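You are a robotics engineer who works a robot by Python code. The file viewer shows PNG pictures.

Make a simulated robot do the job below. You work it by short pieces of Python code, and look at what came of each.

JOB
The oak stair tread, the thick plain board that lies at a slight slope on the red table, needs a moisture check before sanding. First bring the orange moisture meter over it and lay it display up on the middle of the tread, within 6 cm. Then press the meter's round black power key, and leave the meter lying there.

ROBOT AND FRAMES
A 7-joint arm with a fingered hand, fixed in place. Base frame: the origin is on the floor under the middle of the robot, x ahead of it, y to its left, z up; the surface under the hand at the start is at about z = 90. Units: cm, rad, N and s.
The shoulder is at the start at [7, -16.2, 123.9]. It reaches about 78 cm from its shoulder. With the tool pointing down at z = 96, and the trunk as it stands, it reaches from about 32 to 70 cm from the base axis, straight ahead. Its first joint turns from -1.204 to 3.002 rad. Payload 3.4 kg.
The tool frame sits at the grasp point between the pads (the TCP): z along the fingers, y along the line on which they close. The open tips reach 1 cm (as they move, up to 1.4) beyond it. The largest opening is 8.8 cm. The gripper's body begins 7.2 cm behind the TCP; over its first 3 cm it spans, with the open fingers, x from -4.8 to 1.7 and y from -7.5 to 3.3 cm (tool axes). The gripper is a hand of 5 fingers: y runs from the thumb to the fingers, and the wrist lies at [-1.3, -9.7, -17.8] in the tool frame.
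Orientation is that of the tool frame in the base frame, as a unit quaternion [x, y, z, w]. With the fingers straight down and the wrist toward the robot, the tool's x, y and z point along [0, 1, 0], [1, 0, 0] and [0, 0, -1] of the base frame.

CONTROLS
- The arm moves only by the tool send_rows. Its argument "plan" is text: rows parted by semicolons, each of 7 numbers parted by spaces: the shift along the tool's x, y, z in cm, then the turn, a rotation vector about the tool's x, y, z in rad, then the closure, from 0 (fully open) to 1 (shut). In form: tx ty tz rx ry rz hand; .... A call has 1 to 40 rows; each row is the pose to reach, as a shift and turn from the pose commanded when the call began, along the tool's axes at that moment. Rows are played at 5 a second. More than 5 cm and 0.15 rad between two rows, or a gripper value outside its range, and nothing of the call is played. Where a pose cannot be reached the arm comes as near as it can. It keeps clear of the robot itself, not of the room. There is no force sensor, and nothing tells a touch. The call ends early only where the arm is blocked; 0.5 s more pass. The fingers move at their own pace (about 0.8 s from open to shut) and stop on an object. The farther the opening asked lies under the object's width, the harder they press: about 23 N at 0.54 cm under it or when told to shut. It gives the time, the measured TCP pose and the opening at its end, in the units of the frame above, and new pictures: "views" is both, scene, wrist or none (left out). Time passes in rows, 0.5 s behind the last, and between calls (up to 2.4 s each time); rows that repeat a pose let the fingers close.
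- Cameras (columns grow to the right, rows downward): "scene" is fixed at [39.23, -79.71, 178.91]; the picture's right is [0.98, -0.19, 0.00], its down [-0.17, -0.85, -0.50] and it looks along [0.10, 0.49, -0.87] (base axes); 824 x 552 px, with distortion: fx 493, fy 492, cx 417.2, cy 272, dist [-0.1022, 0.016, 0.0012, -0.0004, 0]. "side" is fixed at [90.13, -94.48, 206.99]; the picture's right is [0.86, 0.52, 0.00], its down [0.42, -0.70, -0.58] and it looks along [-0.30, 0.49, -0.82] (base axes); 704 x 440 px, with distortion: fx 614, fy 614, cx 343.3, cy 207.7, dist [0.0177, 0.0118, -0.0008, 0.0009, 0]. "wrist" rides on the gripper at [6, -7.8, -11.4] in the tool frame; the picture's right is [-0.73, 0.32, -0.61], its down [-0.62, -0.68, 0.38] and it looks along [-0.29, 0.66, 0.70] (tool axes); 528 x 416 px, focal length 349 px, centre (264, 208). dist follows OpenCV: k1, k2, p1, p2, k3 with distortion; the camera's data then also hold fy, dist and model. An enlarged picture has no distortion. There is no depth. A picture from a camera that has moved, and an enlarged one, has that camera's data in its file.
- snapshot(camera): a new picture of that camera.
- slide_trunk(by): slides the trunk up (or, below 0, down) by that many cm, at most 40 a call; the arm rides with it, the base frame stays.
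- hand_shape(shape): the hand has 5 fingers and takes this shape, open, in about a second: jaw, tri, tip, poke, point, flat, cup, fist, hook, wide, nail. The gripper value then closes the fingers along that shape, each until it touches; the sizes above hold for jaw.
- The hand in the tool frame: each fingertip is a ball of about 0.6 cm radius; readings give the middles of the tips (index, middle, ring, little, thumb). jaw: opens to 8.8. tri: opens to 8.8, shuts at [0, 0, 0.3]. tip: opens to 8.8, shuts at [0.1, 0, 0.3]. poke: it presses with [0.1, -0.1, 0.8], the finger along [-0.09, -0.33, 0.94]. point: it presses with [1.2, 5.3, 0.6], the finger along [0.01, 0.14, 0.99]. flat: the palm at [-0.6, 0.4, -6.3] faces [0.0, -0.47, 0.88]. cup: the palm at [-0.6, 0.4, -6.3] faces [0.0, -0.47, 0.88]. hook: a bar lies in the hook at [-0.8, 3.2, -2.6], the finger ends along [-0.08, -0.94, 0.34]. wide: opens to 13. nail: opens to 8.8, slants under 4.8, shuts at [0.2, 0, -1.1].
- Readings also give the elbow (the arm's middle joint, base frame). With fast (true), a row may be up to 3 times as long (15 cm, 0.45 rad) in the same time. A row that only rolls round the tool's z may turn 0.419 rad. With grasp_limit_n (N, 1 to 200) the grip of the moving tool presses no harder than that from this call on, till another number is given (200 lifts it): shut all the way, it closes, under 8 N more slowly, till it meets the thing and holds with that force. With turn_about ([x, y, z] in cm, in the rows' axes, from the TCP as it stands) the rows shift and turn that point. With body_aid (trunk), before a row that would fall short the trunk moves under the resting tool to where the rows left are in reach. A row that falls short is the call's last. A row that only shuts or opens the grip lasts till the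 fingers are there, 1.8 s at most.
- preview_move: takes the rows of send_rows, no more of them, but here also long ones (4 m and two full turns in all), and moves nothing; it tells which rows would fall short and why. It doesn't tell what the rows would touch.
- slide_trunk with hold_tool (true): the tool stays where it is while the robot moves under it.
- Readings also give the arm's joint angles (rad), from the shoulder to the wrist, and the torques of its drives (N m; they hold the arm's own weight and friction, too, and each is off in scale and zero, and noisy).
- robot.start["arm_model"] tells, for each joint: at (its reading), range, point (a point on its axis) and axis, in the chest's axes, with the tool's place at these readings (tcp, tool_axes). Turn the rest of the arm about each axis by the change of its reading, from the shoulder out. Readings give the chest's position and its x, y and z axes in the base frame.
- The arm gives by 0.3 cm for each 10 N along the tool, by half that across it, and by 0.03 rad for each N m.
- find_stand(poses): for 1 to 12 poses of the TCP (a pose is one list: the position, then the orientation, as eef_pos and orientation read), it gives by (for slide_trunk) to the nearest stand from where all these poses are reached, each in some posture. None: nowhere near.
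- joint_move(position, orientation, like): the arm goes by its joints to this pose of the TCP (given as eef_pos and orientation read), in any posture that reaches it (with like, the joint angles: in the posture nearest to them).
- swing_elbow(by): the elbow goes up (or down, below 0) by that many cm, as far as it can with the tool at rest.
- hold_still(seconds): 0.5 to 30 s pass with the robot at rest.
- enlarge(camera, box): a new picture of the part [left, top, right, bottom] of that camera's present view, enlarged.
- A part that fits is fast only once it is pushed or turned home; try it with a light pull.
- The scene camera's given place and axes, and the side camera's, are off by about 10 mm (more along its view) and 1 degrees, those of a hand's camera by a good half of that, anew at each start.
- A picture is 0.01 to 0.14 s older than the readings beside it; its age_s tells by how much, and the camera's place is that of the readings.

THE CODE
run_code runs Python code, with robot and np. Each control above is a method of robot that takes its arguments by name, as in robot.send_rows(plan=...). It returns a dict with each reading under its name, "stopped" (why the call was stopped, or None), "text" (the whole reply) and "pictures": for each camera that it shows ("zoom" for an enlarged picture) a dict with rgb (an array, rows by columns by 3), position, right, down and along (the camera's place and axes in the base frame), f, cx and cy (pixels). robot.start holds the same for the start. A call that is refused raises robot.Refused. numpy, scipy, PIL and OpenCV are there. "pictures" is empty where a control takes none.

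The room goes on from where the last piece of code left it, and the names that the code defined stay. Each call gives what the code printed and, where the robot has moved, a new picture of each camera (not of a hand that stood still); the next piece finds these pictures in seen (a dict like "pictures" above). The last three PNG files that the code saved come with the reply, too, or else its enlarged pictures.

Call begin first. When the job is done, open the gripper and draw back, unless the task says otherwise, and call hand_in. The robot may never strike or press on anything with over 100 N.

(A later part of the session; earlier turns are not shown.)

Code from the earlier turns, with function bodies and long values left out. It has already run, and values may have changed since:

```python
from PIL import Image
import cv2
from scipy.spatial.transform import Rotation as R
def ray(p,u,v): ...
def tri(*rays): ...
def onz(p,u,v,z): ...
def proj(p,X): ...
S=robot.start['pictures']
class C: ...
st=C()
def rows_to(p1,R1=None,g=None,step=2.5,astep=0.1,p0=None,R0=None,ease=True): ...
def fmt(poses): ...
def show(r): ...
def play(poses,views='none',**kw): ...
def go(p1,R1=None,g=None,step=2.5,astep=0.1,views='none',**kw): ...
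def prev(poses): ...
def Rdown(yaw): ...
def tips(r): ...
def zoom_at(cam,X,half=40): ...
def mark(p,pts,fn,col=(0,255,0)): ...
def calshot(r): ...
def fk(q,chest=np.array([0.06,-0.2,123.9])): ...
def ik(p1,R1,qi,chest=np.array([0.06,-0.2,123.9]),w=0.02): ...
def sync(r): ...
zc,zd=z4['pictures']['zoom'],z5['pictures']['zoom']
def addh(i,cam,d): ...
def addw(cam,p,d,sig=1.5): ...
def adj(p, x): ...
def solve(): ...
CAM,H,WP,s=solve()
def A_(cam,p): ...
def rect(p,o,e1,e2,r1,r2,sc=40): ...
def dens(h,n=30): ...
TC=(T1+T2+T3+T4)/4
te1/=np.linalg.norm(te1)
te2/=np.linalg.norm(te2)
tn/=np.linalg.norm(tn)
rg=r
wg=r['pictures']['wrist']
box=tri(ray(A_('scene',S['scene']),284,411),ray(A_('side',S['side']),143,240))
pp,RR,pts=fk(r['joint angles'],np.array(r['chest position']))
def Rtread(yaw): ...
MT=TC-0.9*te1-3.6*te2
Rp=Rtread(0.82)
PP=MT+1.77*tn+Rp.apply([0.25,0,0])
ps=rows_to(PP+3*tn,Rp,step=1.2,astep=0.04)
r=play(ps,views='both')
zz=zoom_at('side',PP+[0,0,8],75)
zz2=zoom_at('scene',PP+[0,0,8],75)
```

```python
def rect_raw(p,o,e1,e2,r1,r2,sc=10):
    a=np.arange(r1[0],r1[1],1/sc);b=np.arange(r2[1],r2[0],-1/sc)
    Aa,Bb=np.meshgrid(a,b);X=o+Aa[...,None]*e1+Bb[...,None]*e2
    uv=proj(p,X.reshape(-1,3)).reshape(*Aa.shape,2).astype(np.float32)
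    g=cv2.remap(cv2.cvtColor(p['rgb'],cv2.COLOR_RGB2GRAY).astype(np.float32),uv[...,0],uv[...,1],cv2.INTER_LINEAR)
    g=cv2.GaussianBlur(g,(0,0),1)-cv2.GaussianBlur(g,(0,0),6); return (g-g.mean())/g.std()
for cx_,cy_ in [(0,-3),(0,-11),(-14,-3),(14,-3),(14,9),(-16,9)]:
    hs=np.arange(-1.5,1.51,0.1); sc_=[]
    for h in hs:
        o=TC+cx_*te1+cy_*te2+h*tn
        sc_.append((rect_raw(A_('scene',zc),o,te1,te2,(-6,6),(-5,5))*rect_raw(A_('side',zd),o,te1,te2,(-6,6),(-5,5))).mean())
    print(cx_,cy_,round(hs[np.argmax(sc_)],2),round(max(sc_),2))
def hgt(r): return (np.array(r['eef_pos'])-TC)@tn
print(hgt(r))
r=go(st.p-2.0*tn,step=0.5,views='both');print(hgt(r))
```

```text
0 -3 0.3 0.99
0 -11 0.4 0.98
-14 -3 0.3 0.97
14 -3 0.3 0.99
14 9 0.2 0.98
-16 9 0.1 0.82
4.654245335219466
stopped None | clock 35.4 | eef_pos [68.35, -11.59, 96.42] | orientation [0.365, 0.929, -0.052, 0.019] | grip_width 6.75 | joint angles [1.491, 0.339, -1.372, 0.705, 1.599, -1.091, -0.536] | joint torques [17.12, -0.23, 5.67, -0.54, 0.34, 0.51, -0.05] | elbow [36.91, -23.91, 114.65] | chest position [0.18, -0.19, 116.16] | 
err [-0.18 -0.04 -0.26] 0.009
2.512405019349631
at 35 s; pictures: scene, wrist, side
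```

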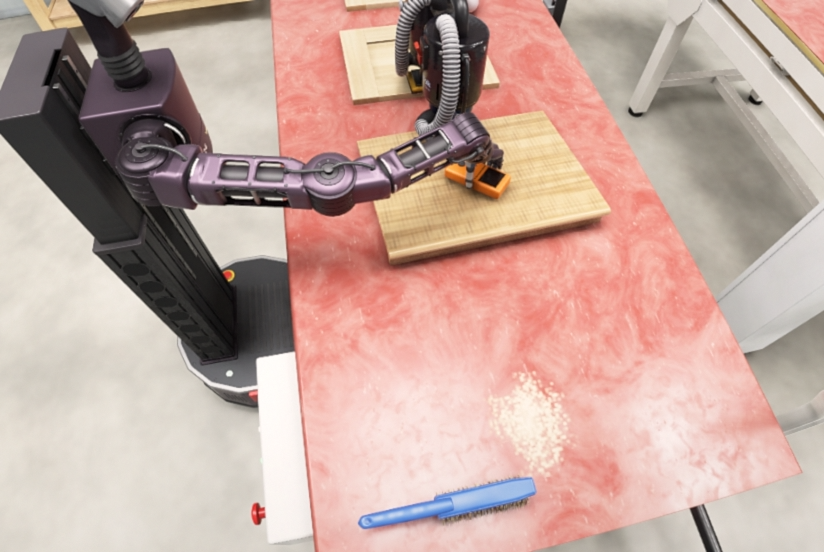

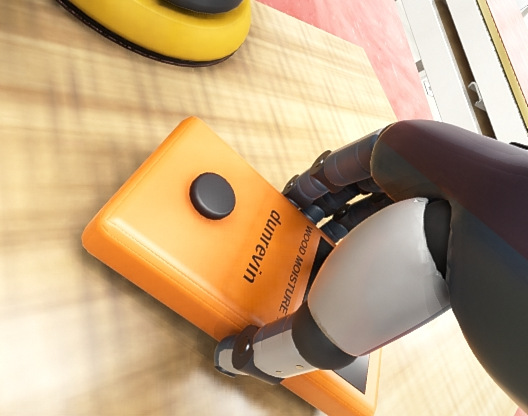

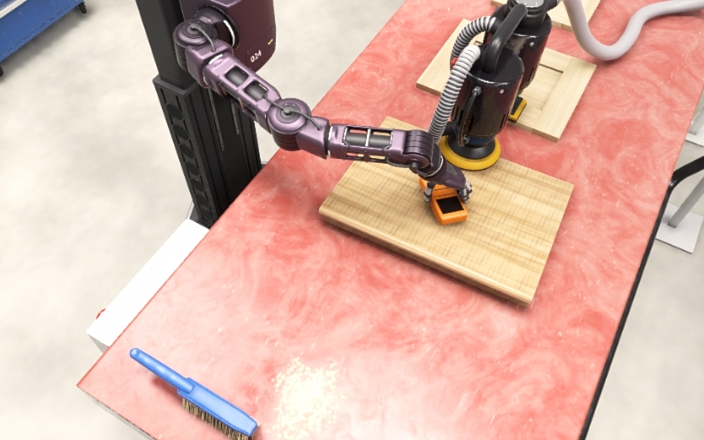

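```python
for i in range(4):
    r=go(st.p-0.2*tn,views='wrist');print('h',round(hgt(r),2),'cmd',round((st.p-TC)@tn,2))
    if r['joint torques'][0]<14.5: break
zz=zoom_at('side',PP,37);Image.fromarray(zz['rgb']).save('s1.png')
zz2=zoom_at('scene',PP,46);Image.fromarray(zz2['rgb']).save('s2.png')
```

```text
stopped None | clock 36.0 | eef_pos [68.12, -11.57, 96.47] | orientation [0.365, 0.929, -0.052, 0.018] | grip_width 6.75 | joint angles [1.487, 0.342, -1.374, 0.714, 1.597, -1.089, -0.531] | joint torques [16.68, -0.16, 5.68, -0.68, 0.24, 0.58, -0.03] | elbow [37.02, -24.06, 114.43] | chest position [0.18, -0.2, 116.17] | 
err [-0.41  0.   -0.01] 0.01
h 2.57 cmd 2.57
stopped None | clock 36.7 | eef_pos [68.33, -11.52, 96.17] | orientation [0.365, 0.929, -0.052, 0.018] | grip_width 6.75 | joint angles [1.484, 0.342, -1.372, 0.712, 1.597, -1.087, -0.534] | joint torques [16.47, 0.06, 5.34, -0.36, 0.26, 0.65, 0.01] | elbow [37.21, -23.95, 114.07] | chest position [0.18, -0.19, 116.17] | 
err [-0.2   0.07 -0.11] 0.01
h 2.27 cmd 2.37
stopped None | clock 37.2 | eef_pos [68.17, -11.62, 95.99] | orientation [0.366, 0.929, -0.051, 0.019] | grip_width 6.75 | joint angles [1.48, 0.344, -1.372, 0.717, 1.595, -1.082, -0.531] | joint torques [16.45, -0.35, 5.5, -1.37, 0.29, 0.42, -0.05] | elbow [37.09, -23.93, 114.09] | chest position [0.17, -0.18, 116.17] | 
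err [-0.36 -0.   -0.09] 0.007
h 2.08 cmd 2.17
stopped None | clock 37.9 | eef_pos [68.22, -11.53, 96.06] | orientation [0.366, 0.929, -0.05, 0.02] | grip_width 6.75 | joint angles [1.477, 0.346, -1.372, 0.719, 1.593, -1.079, -0.531] | joint torques [14.73, 0.23, 4.48, -1.24, 0.12, 0.23, 0.06] | elbow [36.94, -23.77, 113.81] | chest position [0.14, -0.18, 116.18] | 
err [-0.31  0.11  0.18] 0.005
h 2.16 cmd 1.97
at 38 s; pictures: scene, wrist, side, s1.png, s2.png
```

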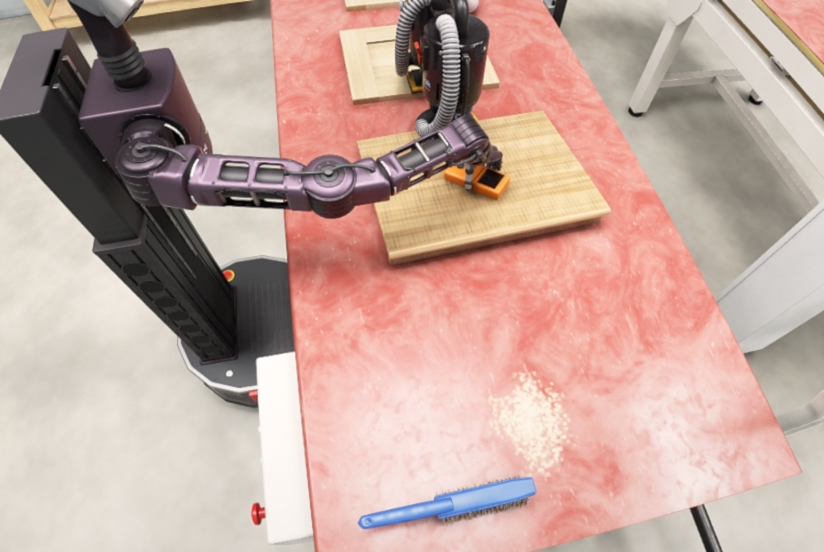

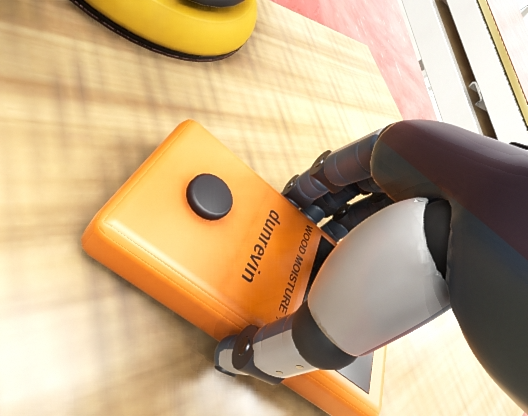

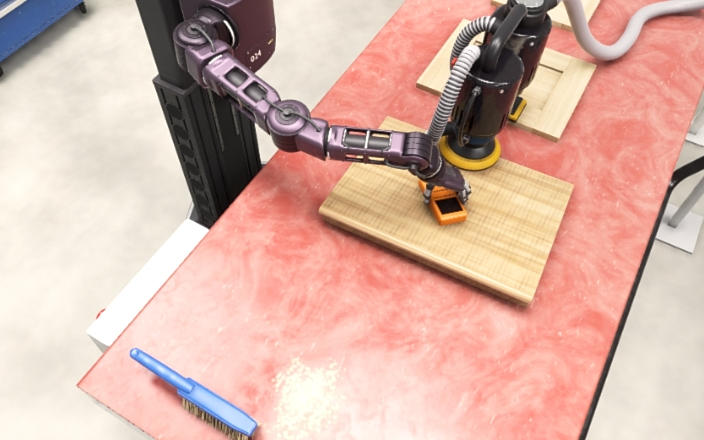

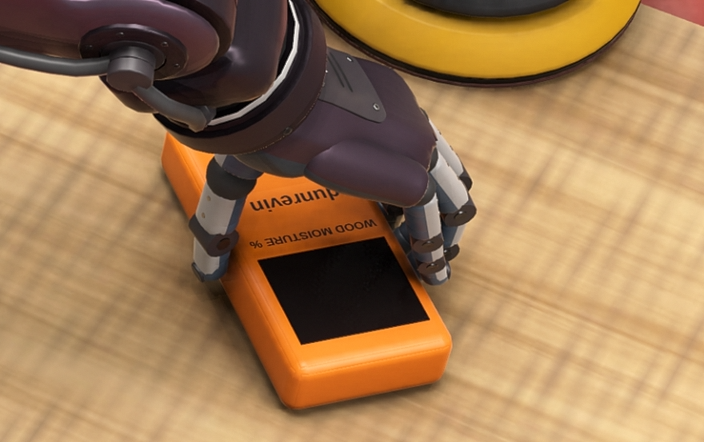

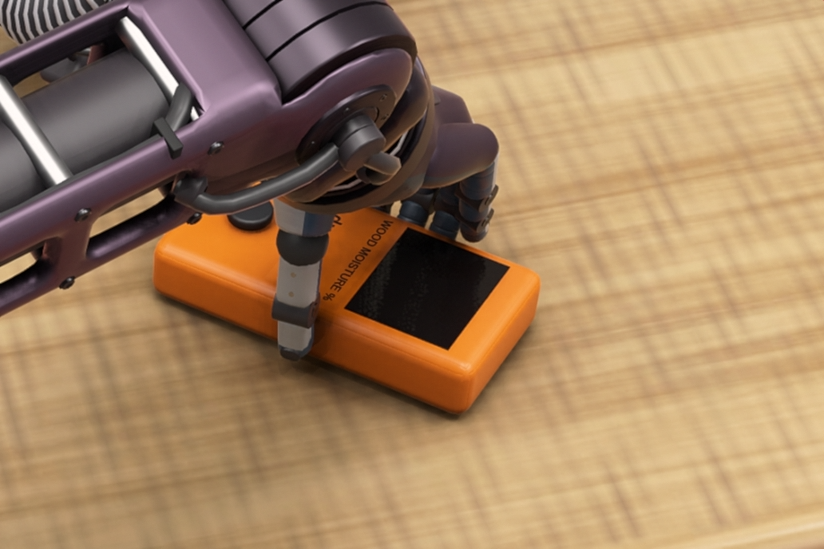

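```python
r=play([(st.p,st.R,g) for g in [0.3,0.22,0.15,0.08,0,0]],views='wrist'); print(r['fingertips'])
if r['grip_width']>8.4:
    ps=rows_to(st.p+4.5*tn,step=0.8)
    ps+=rows_to(ps[-1][0]+np.array([-3,-8,3]),p0=ps[-1][0],R0=ps[-1][1],step=1.5)
    r=play(ps,views='both'); rw3=r
    wz3=robot.enlarge(camera='wrist',box=[0,0,528,416])['pictures']['zoom']
```

```text
stopped None | clock 44.5 | eef_pos [68.14, -11.6, 95.95] | orientation [0.366, 0.929, -0.052, 0.019] | grip_width 8.0 | joint angles [1.477, 0.344, -1.372, 0.717, 1.593, -1.08, -0.532] | joint torques [15.92, -0.48, 4.97, -0.9, 0.16, 0.5, 0.03] | elbow [36.94, -23.77, 113.81] | chest position [0.14, -0.19, 116.17] | 
err [-0.39  0.04  0.07] 0.008
[[0.48, 4.89, 0.22], [-0.84, 4.99, 0.31], [-2.39, 5.14, 0.02], [-3.58, 4.71, -1.6], [0.0, -5.02, 0.12]]
at 45 s; pictures: scene, wrist, side
```

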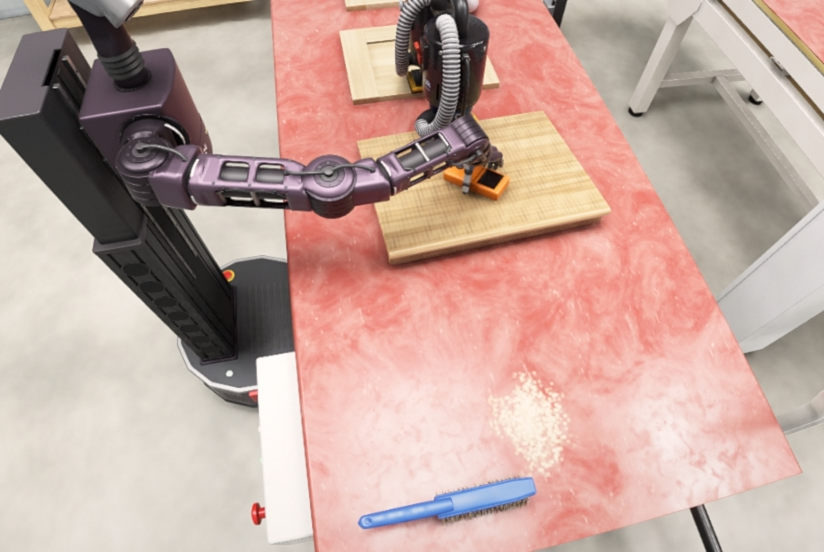

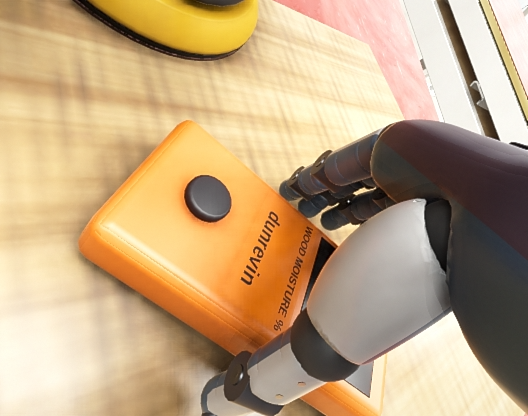

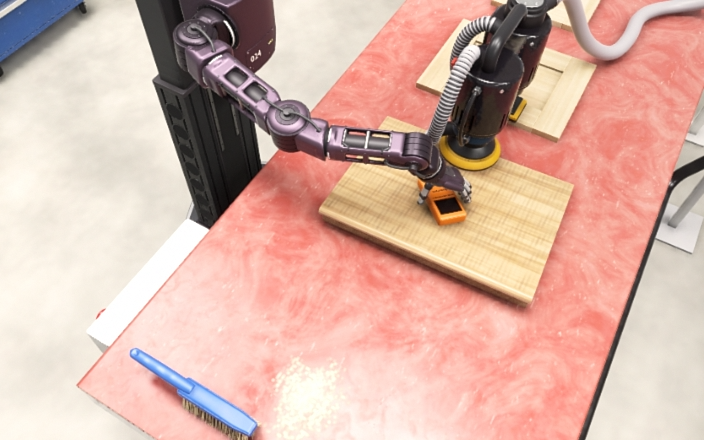

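```python
wrel=r['pictures']['wrist']
ps=rows_to(st.p+4.0*tn,step=0.8)
ps+=rows_to(ps[-1][0]+np.array([-3,-8,3.5]),p0=ps[-1][0],R0=ps[-1][1],step=1.5)
r=play(ps,views='both'); rw3=r; print(r['fingertips'])
```

```text
stopped None | clock 49.6 | eef_pos [65.21, -19.1, 103.47] | orientation [0.366, 0.929, -0.05, 0.019] | grip_width 8.0 | joint angles [1.567, 0.578, -1.297, 0.941, 1.607, -1.255, -0.513] | joint torques [15.47, -0.51, 6.18, -1.1, 0.32, 0.36, 0.03] | elbow [34.34, -30.82, 116.9] | chest position [0.13, -0.18, 116.37] | 
err [-0.3   0.1   0.11] 0.007
[[0.48, 4.89, 0.22], [-0.84, 4.99, 0.31], [-2.23, 4.99, -0.05], [-3.58, 4.71, -1.6], [0.0, -5.02, 0.12]]
at 50 s; pictures: scene, wrist, side
```

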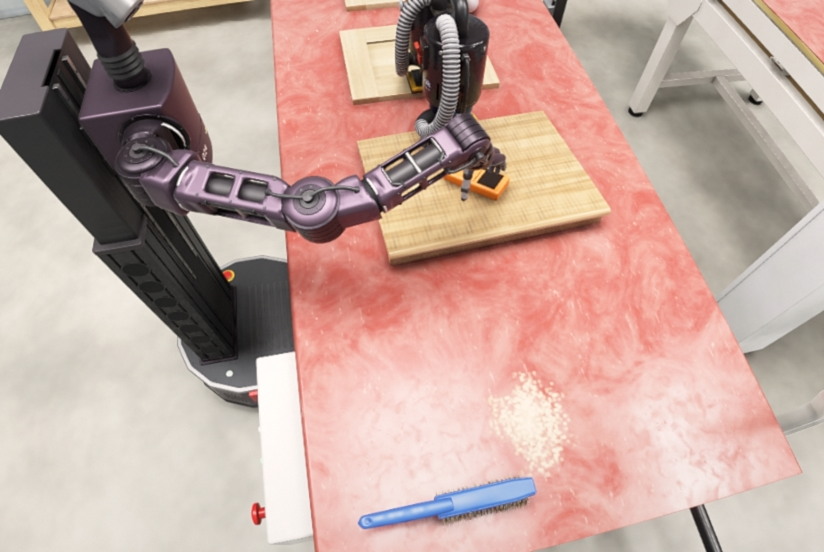

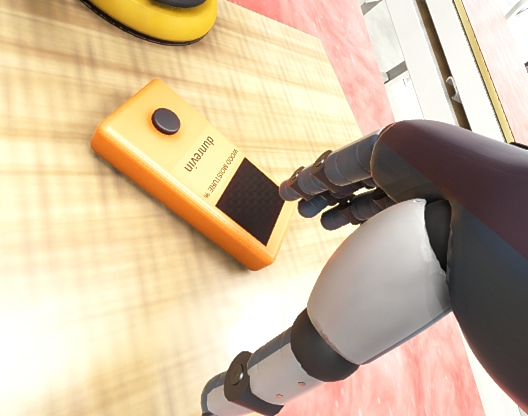

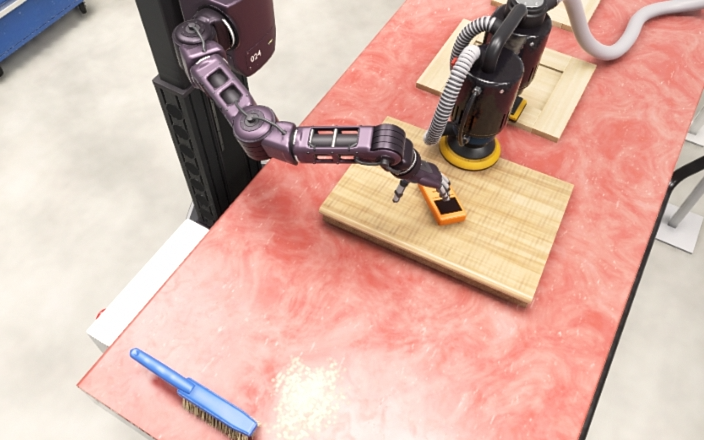

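```python
wz3=robot.enlarge(camera='wrist',box=[120,85,215,160])['pictures']['zoom'];Image.fromarray(wz3['rgb']).save('w1.png')
K1=tri(ray(A_('wrist',wrel),207,195),ray(A_('wrist',rw3['pictures']['wrist']),166.5,119.5));print(K1,(K1[0]-TC)@tn)
kt=R.from_quat(rg['orientation']).inv().apply(WP['key']-np.array(rg['eef_pos']));print('key in tool at grasp',kt)
print(np.array([68.18,-11.57,96.0])+R.from_quat([0.366, 0.929, -0.051, 0.019]).apply(kt))
r=robot.hand_shape(shape='poke');print(r['text'])
```

```text
(array([64.96, -8.77, 97.02]), [0.06, 0.06]) 3.4320013932154034
key in tool at grasp [ 4.11 -0.06 -1.25]
[65.14 -8.69 96.95]
clock: 53.6
eef_pos: [65.21, -19.08, 103.44]
orientation: [0.367, 0.929, -0.052, 0.018]
grip_width: 0.0
shape: poke
fingertips: [[0.13, 0.21, 0.31], [-0.81, -0.32, -3.75], [-2.12, -0.65, -4.24], [-3.23, -0.81, -4.79], [1.13, -0.01, -3.17]]
joint angles: [1.567, 0.578, -1.297, 0.939, 1.607, -1.255, -0.511]
joint torques: [15.15, -0.78, 5.5, -0.82, 0.18, 0.43, -0.08]
elbow: [34.49, -30.68, 116.98]
trunk travel left (down, up): [-65.1, 28.9]
chest position: [0.14, -0.16, 116.37]
chest axes: [[1.0, 0.0, -0.0012], [0.0, 1.0, 0.0017], [0.0012, -0.0017, 1.0]]
at 54 s; pictures: scene, wrist, side, w1.png
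```

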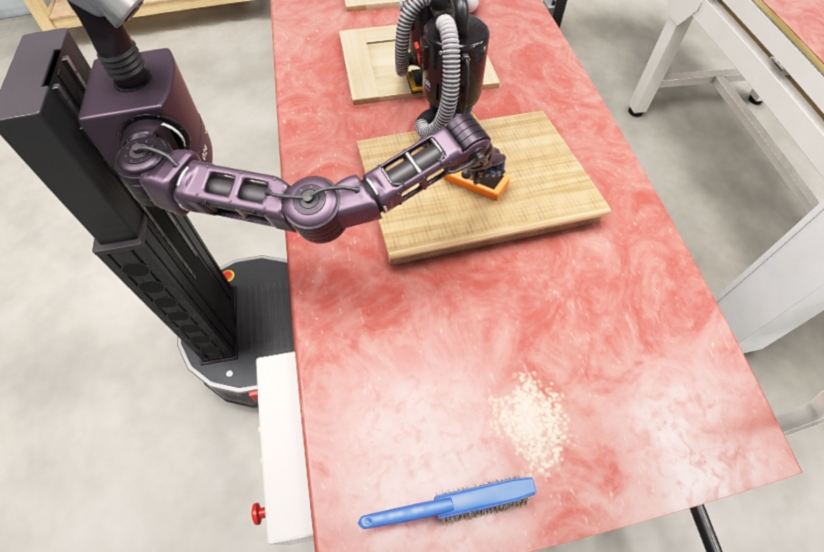

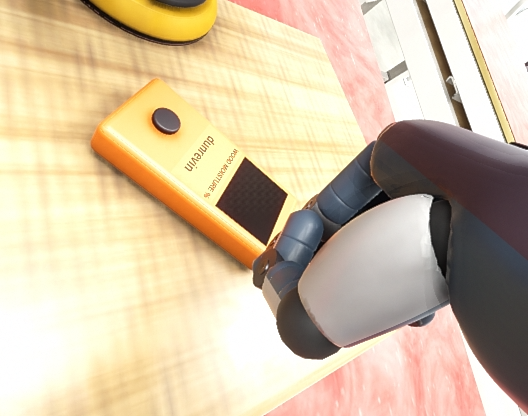

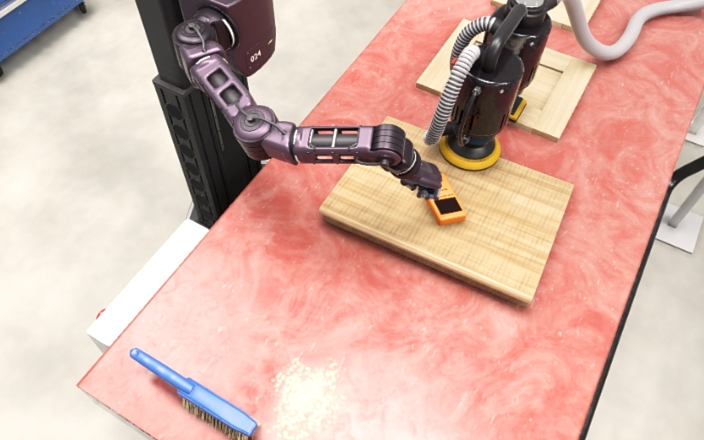

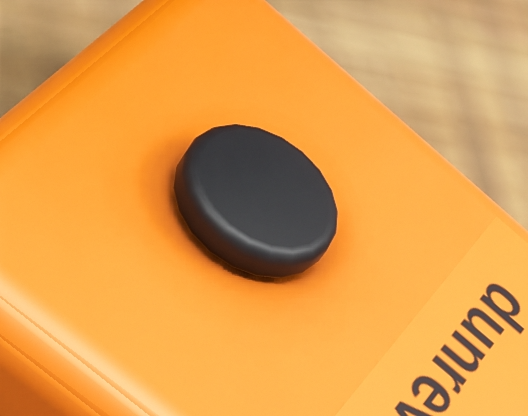

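```python
KEY=np.array([65.05,-8.73,96.98]); tipc=np.array([0.13,0.21,0.31])
hose=dens(np.array([(63.2,1.6,123.2),(63.07,-1.25,121.1),(62.9,-3.4,118),(62.55,-4.7,114.1),(61.96,-4.8,109.3),(60.9,-3.3,104),(59.65,0.2,99.3),(58.9,4.1,97.9)]),10)
def clear(P,Rr):
    L=Rr.inv().apply(hose-P)
    lo=np.array([-4.8,-4.6,-10.9]);hi=np.array([2,3.5,0.9])
    db=np.linalg.norm(np.maximum(0,np.maximum(lo-L,L-hi)),axis=1).min()-1.9
    dcam=np.linalg.norm(L-[6,-8.5,-12.5],axis=1).min()-1.9-3
    dw=np.linalg.norm(L-[-1.3,-9.7,-17.8],axis=1).min()-1.9-5
    return np.array([db,dcam,dw])
qn=np.array(r['joint angles']);ch=np.array(r['chest position'])
def Rpoke(yaw,lean,roll=0): return Rtread(yaw)*R.from_rotvec([-lean,0,0])*R.from_rotvec([0,roll,0])
for yaw in [0.8,1.0,1.15,1.3]:
  for lean in [0,0.2,0.33]:
    Rr=Rpoke(yaw,lean); P=KEY+0.6*tn-Rr.apply(tipc)
    q,e,el=ik(P,Rr,qn,ch)
    print(yaw,lean,'q',q,round(e,2),'clear',clear(P,Rr),clear(P+2*tn,Rr),'finger.n',round(Rr.apply([-0.09,-0.33,0.94])@tn,2),'wrist',P+Rr.apply([-1.3,-9.7,-17.8]))
```

```text
0.8 0 q [ 1.47  0.45 -1.36  1.07  1.46 -1.1  -0.23] 0.0 clear [0.37 3.76 3.96] [0.   3.87 4.34] finger.n -0.94 wrist [ 59.07 -14.71 116.44]
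0.8 0.2 q [ 1.38  0.57 -1.29  1.24  1.43 -0.91 -0.21] 0.0 clear [0.3  6.11 7.06] [-0.03  6.07  7.06] finger.n -0.99 wrist [ 56.7  -17.39 114.38]
0.8 0.33 q [ 1.31  0.63 -1.24  1.32  1.43 -0.78 -0.23] 0.0 clear [0.24 7.54 8.93] [-0.04  7.37  8.88] finger.n -1.0 wrist [ 55.36 -18.97 112.68]
1.0 0 q [ 1.47  0.39 -1.32  0.91  1.6  -1.17 -0.56] 0.0 clear [0.35 4.52 4.53] [-0.02  4.58  4.9 ] finger.n -0.94 wrist [ 60.8  -15.72 116.56]
1.0 0.2 q [ 1.38  0.51 -1.24  1.07  1.65 -1.01 -0.59] 0.0 clear [0.24 6.9  7.67] [-0.07  6.85  7.66] finger.n -0.99 wrist [ 58.96 -18.82 114.55]
1.0 0.33 q [ 1.31  0.57 -1.17  1.14  1.7  -0.91 -0.66] 0.0 clear [0.44 8.41 9.6 ] [0.16 8.15 9.5 ] finger.n -1.0 wrist [ 57.92 -20.63 112.88]
1.15 0 q [ 1.48  0.33 -1.28  0.75  1.67 -1.26 -0.81] 0.0 clear [0.24 5.1  4.92] [-0.13  5.12  5.27] finger.n -0.94 wrist [ 62.21 -16.24 116.62]
1.15 0.2 q [ 1.39  0.44 -1.18  0.89  1.75 -1.14 -0.85] 0.0 clear [0.1  7.5  8.09] [-0.19  7.43  8.08] finger.n -0.99 wrist [ 60.82 -19.58 114.64]
1.15 0.33 q [ 1.31  0.49 -1.1   0.95  1.81 -1.07 -0.92] 0.0 clear [ 0.65  9.01 10.07] [0.29 8.75 9.93] finger.n -1.0 wrist [ 60.03 -21.53 112.99]
1.3 0 q [ 1.5   0.23 -1.24  0.51  1.72 -1.36 -1.08] 0.0 clear [0.05 5.68 5.27] [-0.32  5.65  5.61] finger.n -0.94 wrist [ 63.68 -16.54 116.66]
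1.3 0.2 q [ 1.42  0.34 -1.14  0.65  1.81 -1.29 -1.12] 0.0 clear [0.01 8.08 8.47] [-0.29  8.    8.46] finger.n -0.99 wrist [ 62.78 -20.06 114.7 ]
1.3 0.33 q [ 1.36  0.38 -1.06  0.69  1.88 -1.25 -1.18] 0.0 clear [ 0.89  9.58 10.49] [ 0.42  9.33 10.32] finger.n -1.0 wrist [ 62.26 -22.11 113.06]
at 54 s; pictures: none, as the robot has not moved
```

```python
Rk=Rpoke(1.1,0.33,0.2); PK=KEY+0.6*tn-Rk.apply(tipc)
print(ik(PK,Rk,qn,ch),clear(PK,Rk),clear(PK+2.5*tn,Rk),Rk.apply([-0.09,-0.33,0.94])@tn,PK+Rk.apply([-1.3,-9.7,-17.8]))
sync(r)
ps=rows_to([65.2,-15,102.5],Rk,step=1.2,astep=0.05)
ps+=rows_to(PK+2.5*tn,p0=ps[-1][0],R0=ps[-1][1],step=0.9)
print('min clear',np.min([clear(p,Rr) for p,Rr,g in ps],0))
prev(ps+rows_to(PK-0.5*tn,p0=ps[-1][0],R0=ps[-1][1]))
```

```text
(array([ 1.36,  0.37, -1.05,  0.62,  1.9 , -1.26, -1.  ]), np.float64(5.481753898547307e-05), array([ 36.39, -24.92, 111.59])) [ 2.49  8.82 11.13] [ 1.83  8.67 10.92] -0.9954030764945265 [ 62.59 -22.77 112.52]
min clear [ 1.83  8.67 10.92]
every row is in reach
fingertips at the last pose, as now bent (base frame): [[65.2, -8.7, 97.0], [65.8, -10.7, 100.7], [66.9, -11.7, 100.8], [67.8, -12.4, 101.2], [64.2, -9.5, 100.3]]
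at 54 s; pictures: scene, wrist, side
```

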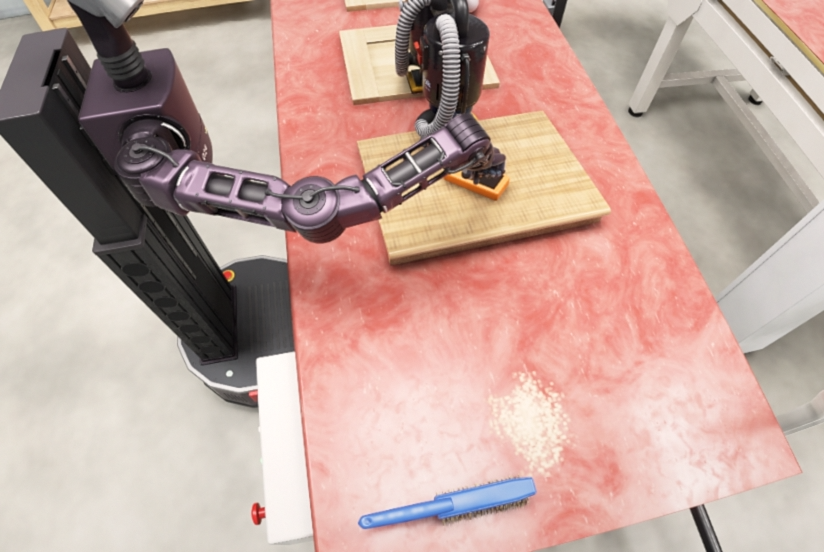

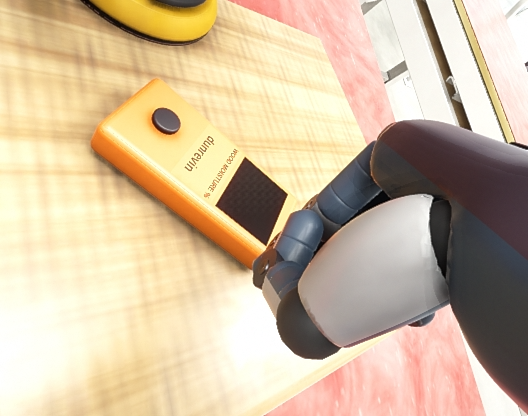

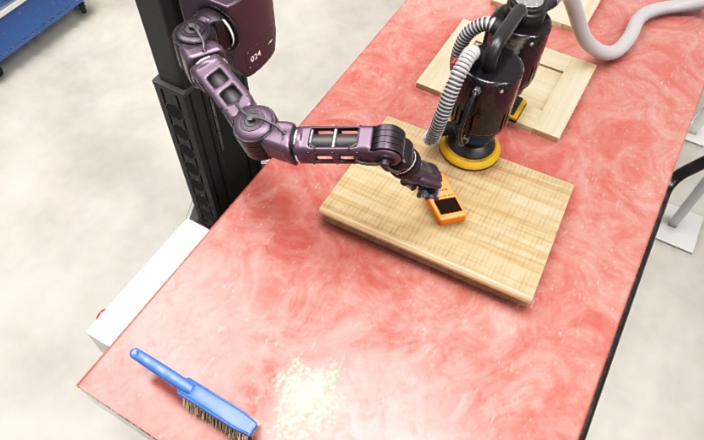

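```python
r=play(ps,views='both'); print(r['fingertips'])
def tiperr(r):
    d=np.array(r['eef_pos'])+R.from_quat(r['orientation']).apply(tipc)-KEY
    return np.array([d@te1,d@te2,d@tn-0.6])
print('tip vs key',tiperr(r))
pw=A_('wrist',r['pictures']['wrist']); print(proj(pw,[KEY,tips(r)[0]]))
zz=zoom_at('side',KEY+[0,0,3],45);Image.fromarray(zz['rgb']).save('s1.png')
wz4=robot.enlarge(camera='wrist',box=[160,190,360,350])['pictures']['zoom'];mark(A_('wrist',wz4),[KEY,tips(r)[0]],'w1.png')
```

```text
stopped None | clock 57.6 | eef_pos [65.08, -8.86, 100.08] | orientation [0.217, 0.967, 0.126, -0.043] | grip_width 0.0 | joint angles [1.391, 0.384, -1.068, 0.672, 1.901, -1.26, -0.942] | joint torques [15.36, -0.12, 4.76, 0.32, 0.42, 0.38, -0.06] | elbow [36.57, -25.34, 113.25] | chest position [0.17, -0.18, 116.84] | 
err [ 0.01 -0.15 -0.21] 0.007
[[0.16, 0.0, 0.23], [-0.81, -0.37, -3.89], [-2.03, -0.61, -4.64], [-3.19, -0.74, -5.16], [0.46, -0.29, -3.47]]
tip vs key [-0.   -0.13  2.27]
[[235.08 306.35]
 [267.26 274.26]]
at 58 s; pictures: scene, wrist, side, s1.png, w1.png
```

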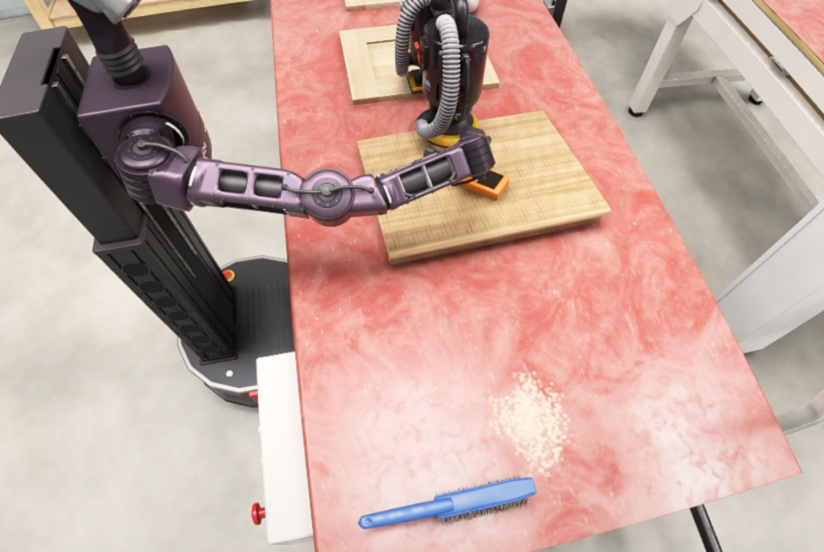

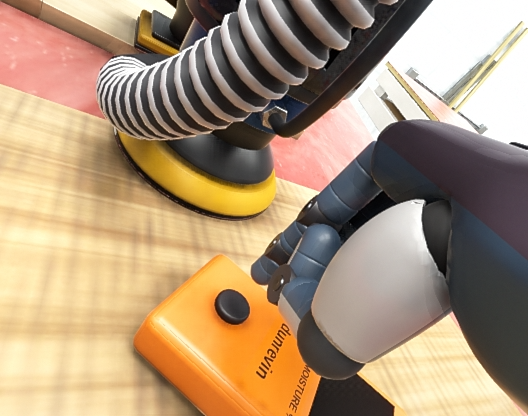

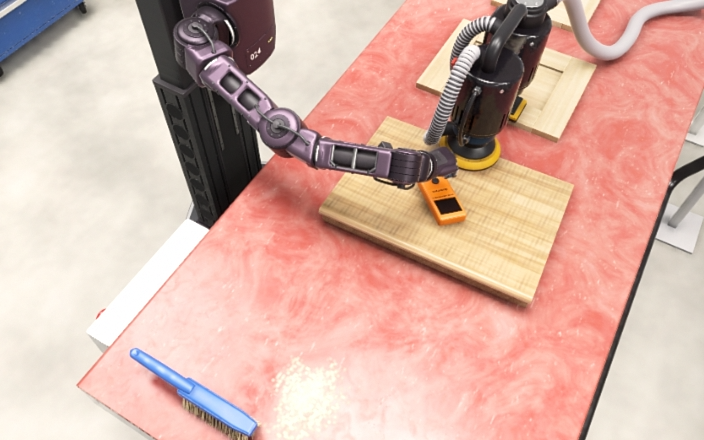

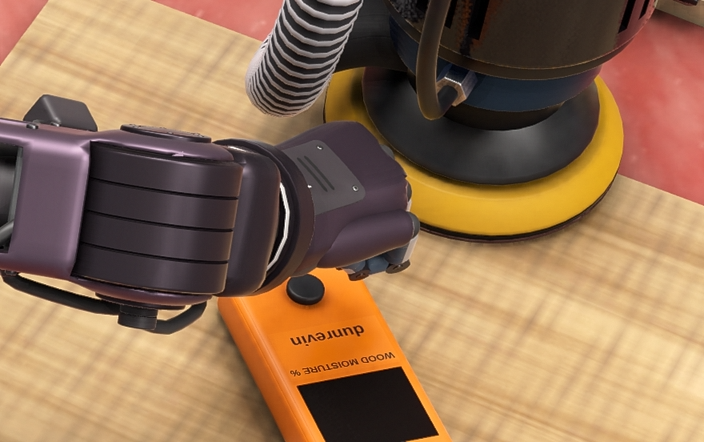

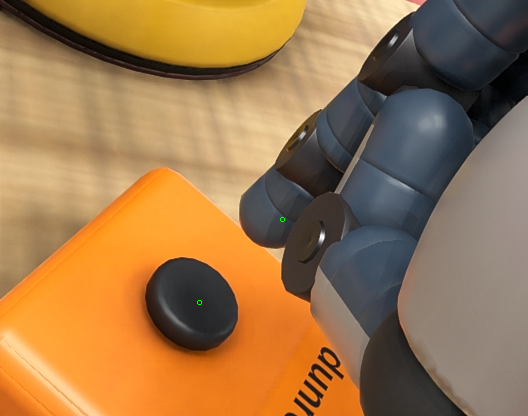

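```python
tipc=np.array([0.15,0.05,0.25])
e=tiperr(r);print(e)
r=go(st.p-e[0]*te1-e[1]*te2-(e[2]-0.4)*tn,step=0.4,views='both');print(r['fingertips'],tiperr(r))
wz4=robot.enlarge(camera='wrist',box=[190,200,340,320])['pictures']['zoom'];mark(A_('wrist',wz4),[KEY,tips(r)[0]],'w1.png')
zz=zoom_at('side',MT+2.9*tn,37);Image.fromarray(zz['rgb']).save('s1.png'); off_side=zz
```

```text
[-0.09 -0.27  2.28]
stopped None | clock 59.0 | eef_pos [65.27, -8.71, 98.21] | orientation [0.217, 0.967, 0.127, -0.042] | grip_width 0.0 | joint angles [1.36, 0.368, -1.059, 0.644, 1.895, -1.243, -0.979] | joint torques [14.71, 0.44, 4.25, 0.83, 0.52, 0.36, 0.0] | elbow [36.28, -24.63, 111.99] | chest position [0.16, -0.19, 116.84] | 
err [ 0.11 -0.07 -0.19] 0.006
[[0.16, 0.0, 0.23], [-0.81, -0.37, -3.89], [-2.03, -0.61, -4.64], [-3.19, -0.74, -5.16], [0.46, -0.29, -3.47]] [0.11 0.07 0.44]
at 59 s; pictures: scene, wrist, side, w1.png, s1.png
```

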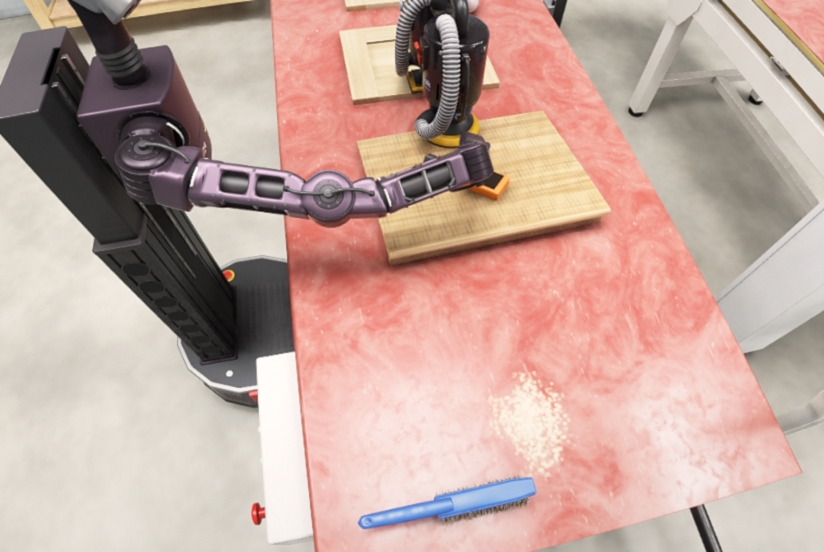

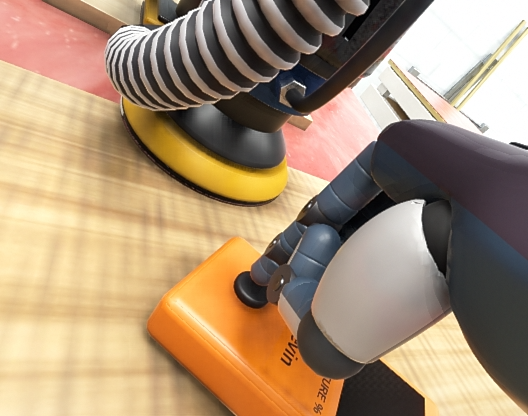

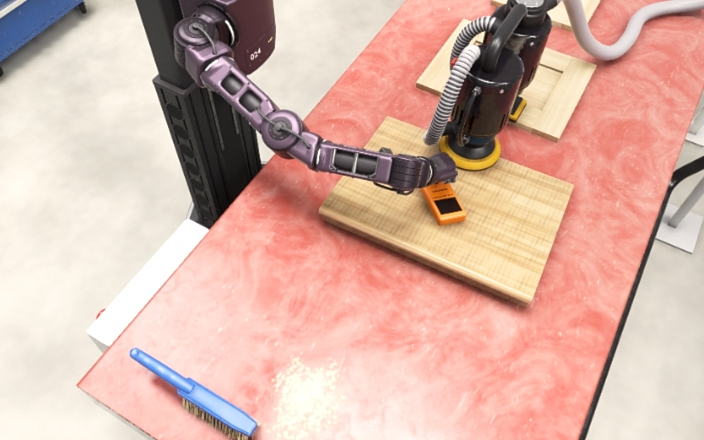

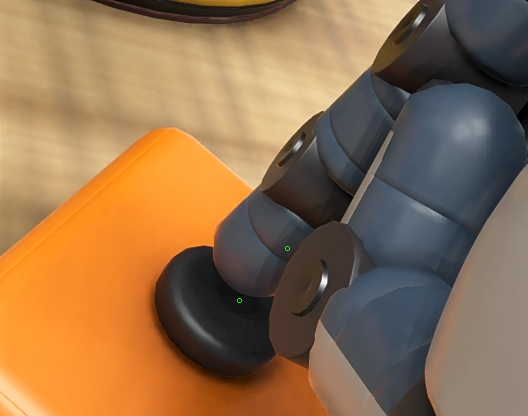

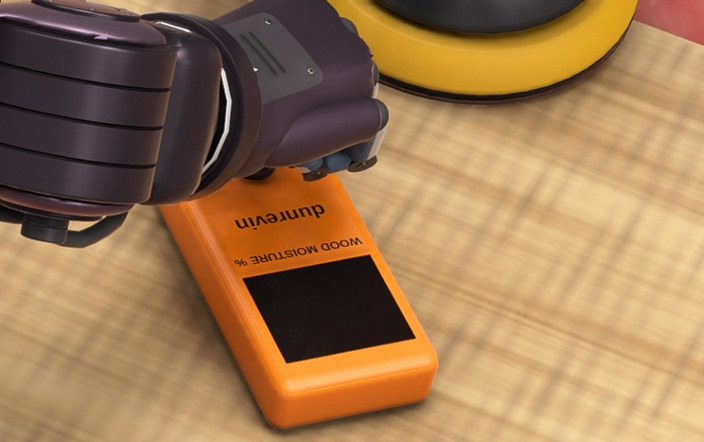

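```python
def disp():
    z=zoom_at('side',MT+2.9*tn,37); return z, np.abs(z['rgb'][275:345,285:380].astype(float)-off_side['rgb'][275:345,285:380]).mean()
t0=14.9; frames=[]
for i,d in enumerate([0.4,0.2,0.2,0.2,0.2]):
    r=go(st.p-d*tn,step=0.2); z,df=disp()
    print('tip',tiperr(r),r['fingertips'][0],'force~',round((t0-r['joint torques'][0])/0.58,1),'display diff',round(df,1))
    frames.append(robot.enlarge(camera='wrist',box=[190,200,340,320])['pictures']['zoom']['rgb'])
    if df>8 or (t0-r['joint torques'][0])/0.58>10: break
Image.fromarray(z['rgb']).save('s1.png'); Image.fromarray(np.hstack([f[150:,80:400] for f in frames])).save('w1.png')
```

```text
stopped None | clock 60.1 | eef_pos [65.06, -8.71, 97.75] | orientation [0.217, 0.967, 0.127, -0.043] | grip_width 0.0 | joint angles [1.353, 0.365, -1.056, 0.635, 1.894, -1.241, -0.99] | joint torques [15.77, -0.44, 4.65, 0.13, 0.41, 0.17, -0.05] | elbow [36.58, -24.85, 112.07] | chest position [0.15, -0.2, 116.84] | 
err [-0.1  -0.03 -0.25] 0.005
tip [-0.1   0.13 -0.02] [0.16, 0.0, 0.23] force~ -1.5 display diff 1.0
stopped None | clock 60.6 | eef_pos [65.1, -8.74, 97.76] | orientation [0.217, 0.967, 0.127, -0.042] | grip_width 0.0 | joint angles [1.349, 0.367, -1.056, 0.641, 1.894, -1.237, -0.99] | joint torques [14.75, 0.15, 3.74, 0.16, 0.33, 0.25, 0.01] | elbow [36.47, -25.13, 111.6] | chest position [0.15, -0.2, 116.84] | 
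err [-0.06 -0.03 -0.04] 0.006
tip [-0.06  0.1  -0.01] [0.16, 0.0, 0.23] force~ 0.3 display diff 1.1
stopped None | clock 61.3 | eef_pos [65.2, -8.82, 97.61] | orientation [0.217, 0.967, 0.127, -0.043] | grip_width 0.0 | joint angles [1.353, 0.358, -1.052, 0.618, 1.894, -1.243, -1.004] | joint torques [15.11, -0.38, 3.88, -0.28, 0.28, 0.34, -0.08] | elbow [36.27, -24.59, 111.69] | chest position [0.09, -0.05, 116.86] | 
err [ 0.04 -0.09  0.01] 0.005
tip [ 0.03  0.03 -0.17] [0.18, -0.02, 0.32] force~ -0.4 display diff 46.8
at 61 s; pictures: scene, wrist, side, s1.png, w1.png
```

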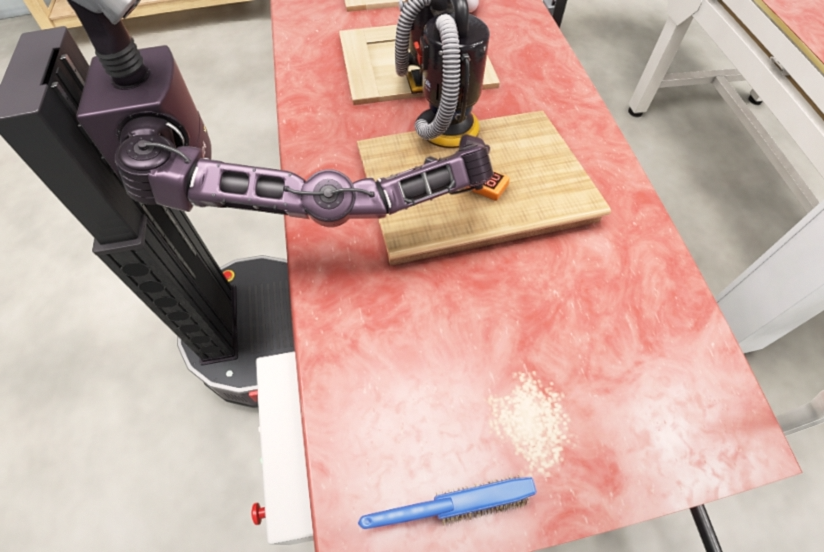

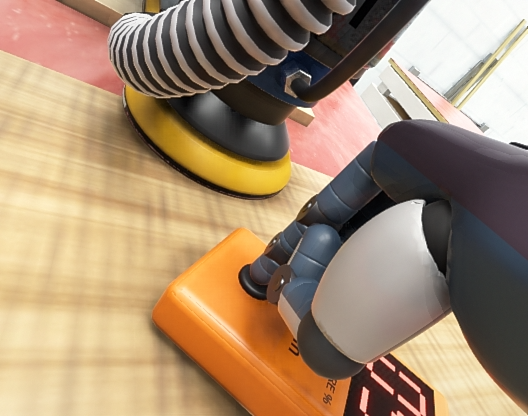

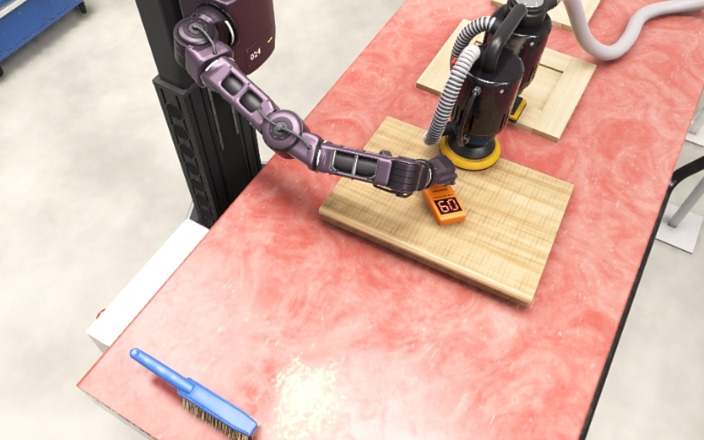

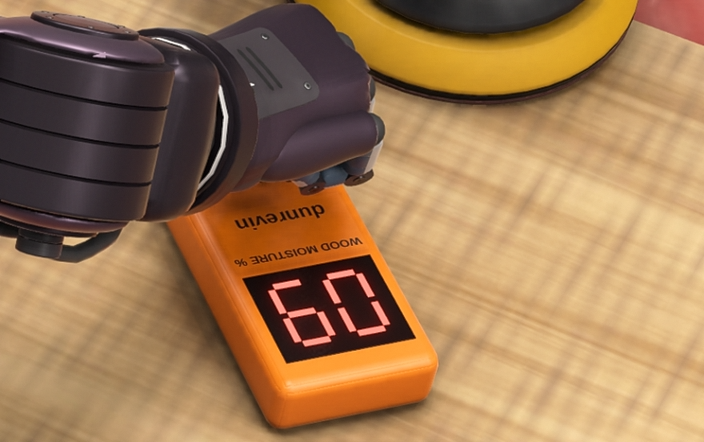

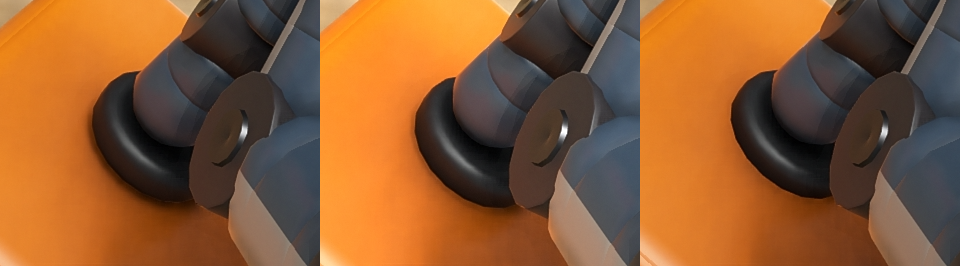

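```python
ps=rows_to(st.p+2.5*tn,step=0.7)
ps+=rows_to([63,-18,104],p0=ps[-1][0],R0=ps[-1][1],step=1.5)
ps+=rows_to([50,-36,112],Rdown(0.4),p0=ps[-1][0],R0=ps[-1][1],step=2,astep=0.06)
prev(ps)
r=play(ps)
r=robot.hand_shape(shape='jaw');show(r)
r=robot.hold_still(seconds=3)
f1=robot.enlarge(camera='scene', box=[340,80,630,280])['pictures']['zoom']
f2=robot.enlarge(camera='side', box=[300,100,600,320])['pictures']['zoom']
o=TC+2.9*tn
ims=[rect(A_(c,p),o,te1,te2,(-14,14),(-16,12),sc=25) for c,p in [('scene',f1),('side',f2)]]
Image.fromarray(np.hstack(ims)).save('rect.png')
fs=robot.snapshot(camera='side')['pictures']['side']['rgb'];fc=robot.snapshot(camera='scene')['pictures']['scene']['rgb']
d1=np.abs(fs.astype(int)-S['side']['rgb']).max(2);d2=np.abs(fc.astype(int)-S['scene']['rgb']).max(2)
Image.fromarray(np.clip(np.hstack([np.pad(d1,((0,112),(0,0))),d2])*3,0,255).astype(np.uint8)).save('diff.png')
```

```text
every row is in reach
fingertips at the last pose, as now bent (base frame): [[50.0, -35.9, 111.6], [50.0, -36.9, 115.8], [50.4, -38.2, 116.5], [50.7, -39.2, 117.1], [49.6, -35.7, 115.4]]
stopped None | clock 67.5 | eef_pos [50.22, -35.94, 111.86] | orientation [0.551, 0.834, 0.0, 0.004] | grip_width 0.0 | joint angles [1.829, 1.286, -1.424, 1.569, 1.703, -1.319, -0.099] | joint torques [7.38, -2.95, 6.27, -2.74, 0.1, 0.55, 0.0] | elbow [17.8, -45.07, 119.37] | chest position [0.09, -0.34, 116.34] | 
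err [ 0.22  0.06 -0.14] 0.009
stopped None | clock 68.4 | eef_pos [50.21, -35.94, 111.85] | orientation [0.55, 0.835, 0.0, 0.003] | grip_width 8.29 | joint angles [1.829, 1.286, -1.424, 1.569, 1.705, -1.319, -0.099] | joint torques [7.98, -3.17, 6.93, -1.87, 0.17, 0.63, -0.03] | elbow [17.8, -45.07, 119.37] | chest position [0.09, -0.34, 116.34] |
at 71 s; pictures: scene, wrist, side, rect.png, diff.png
```

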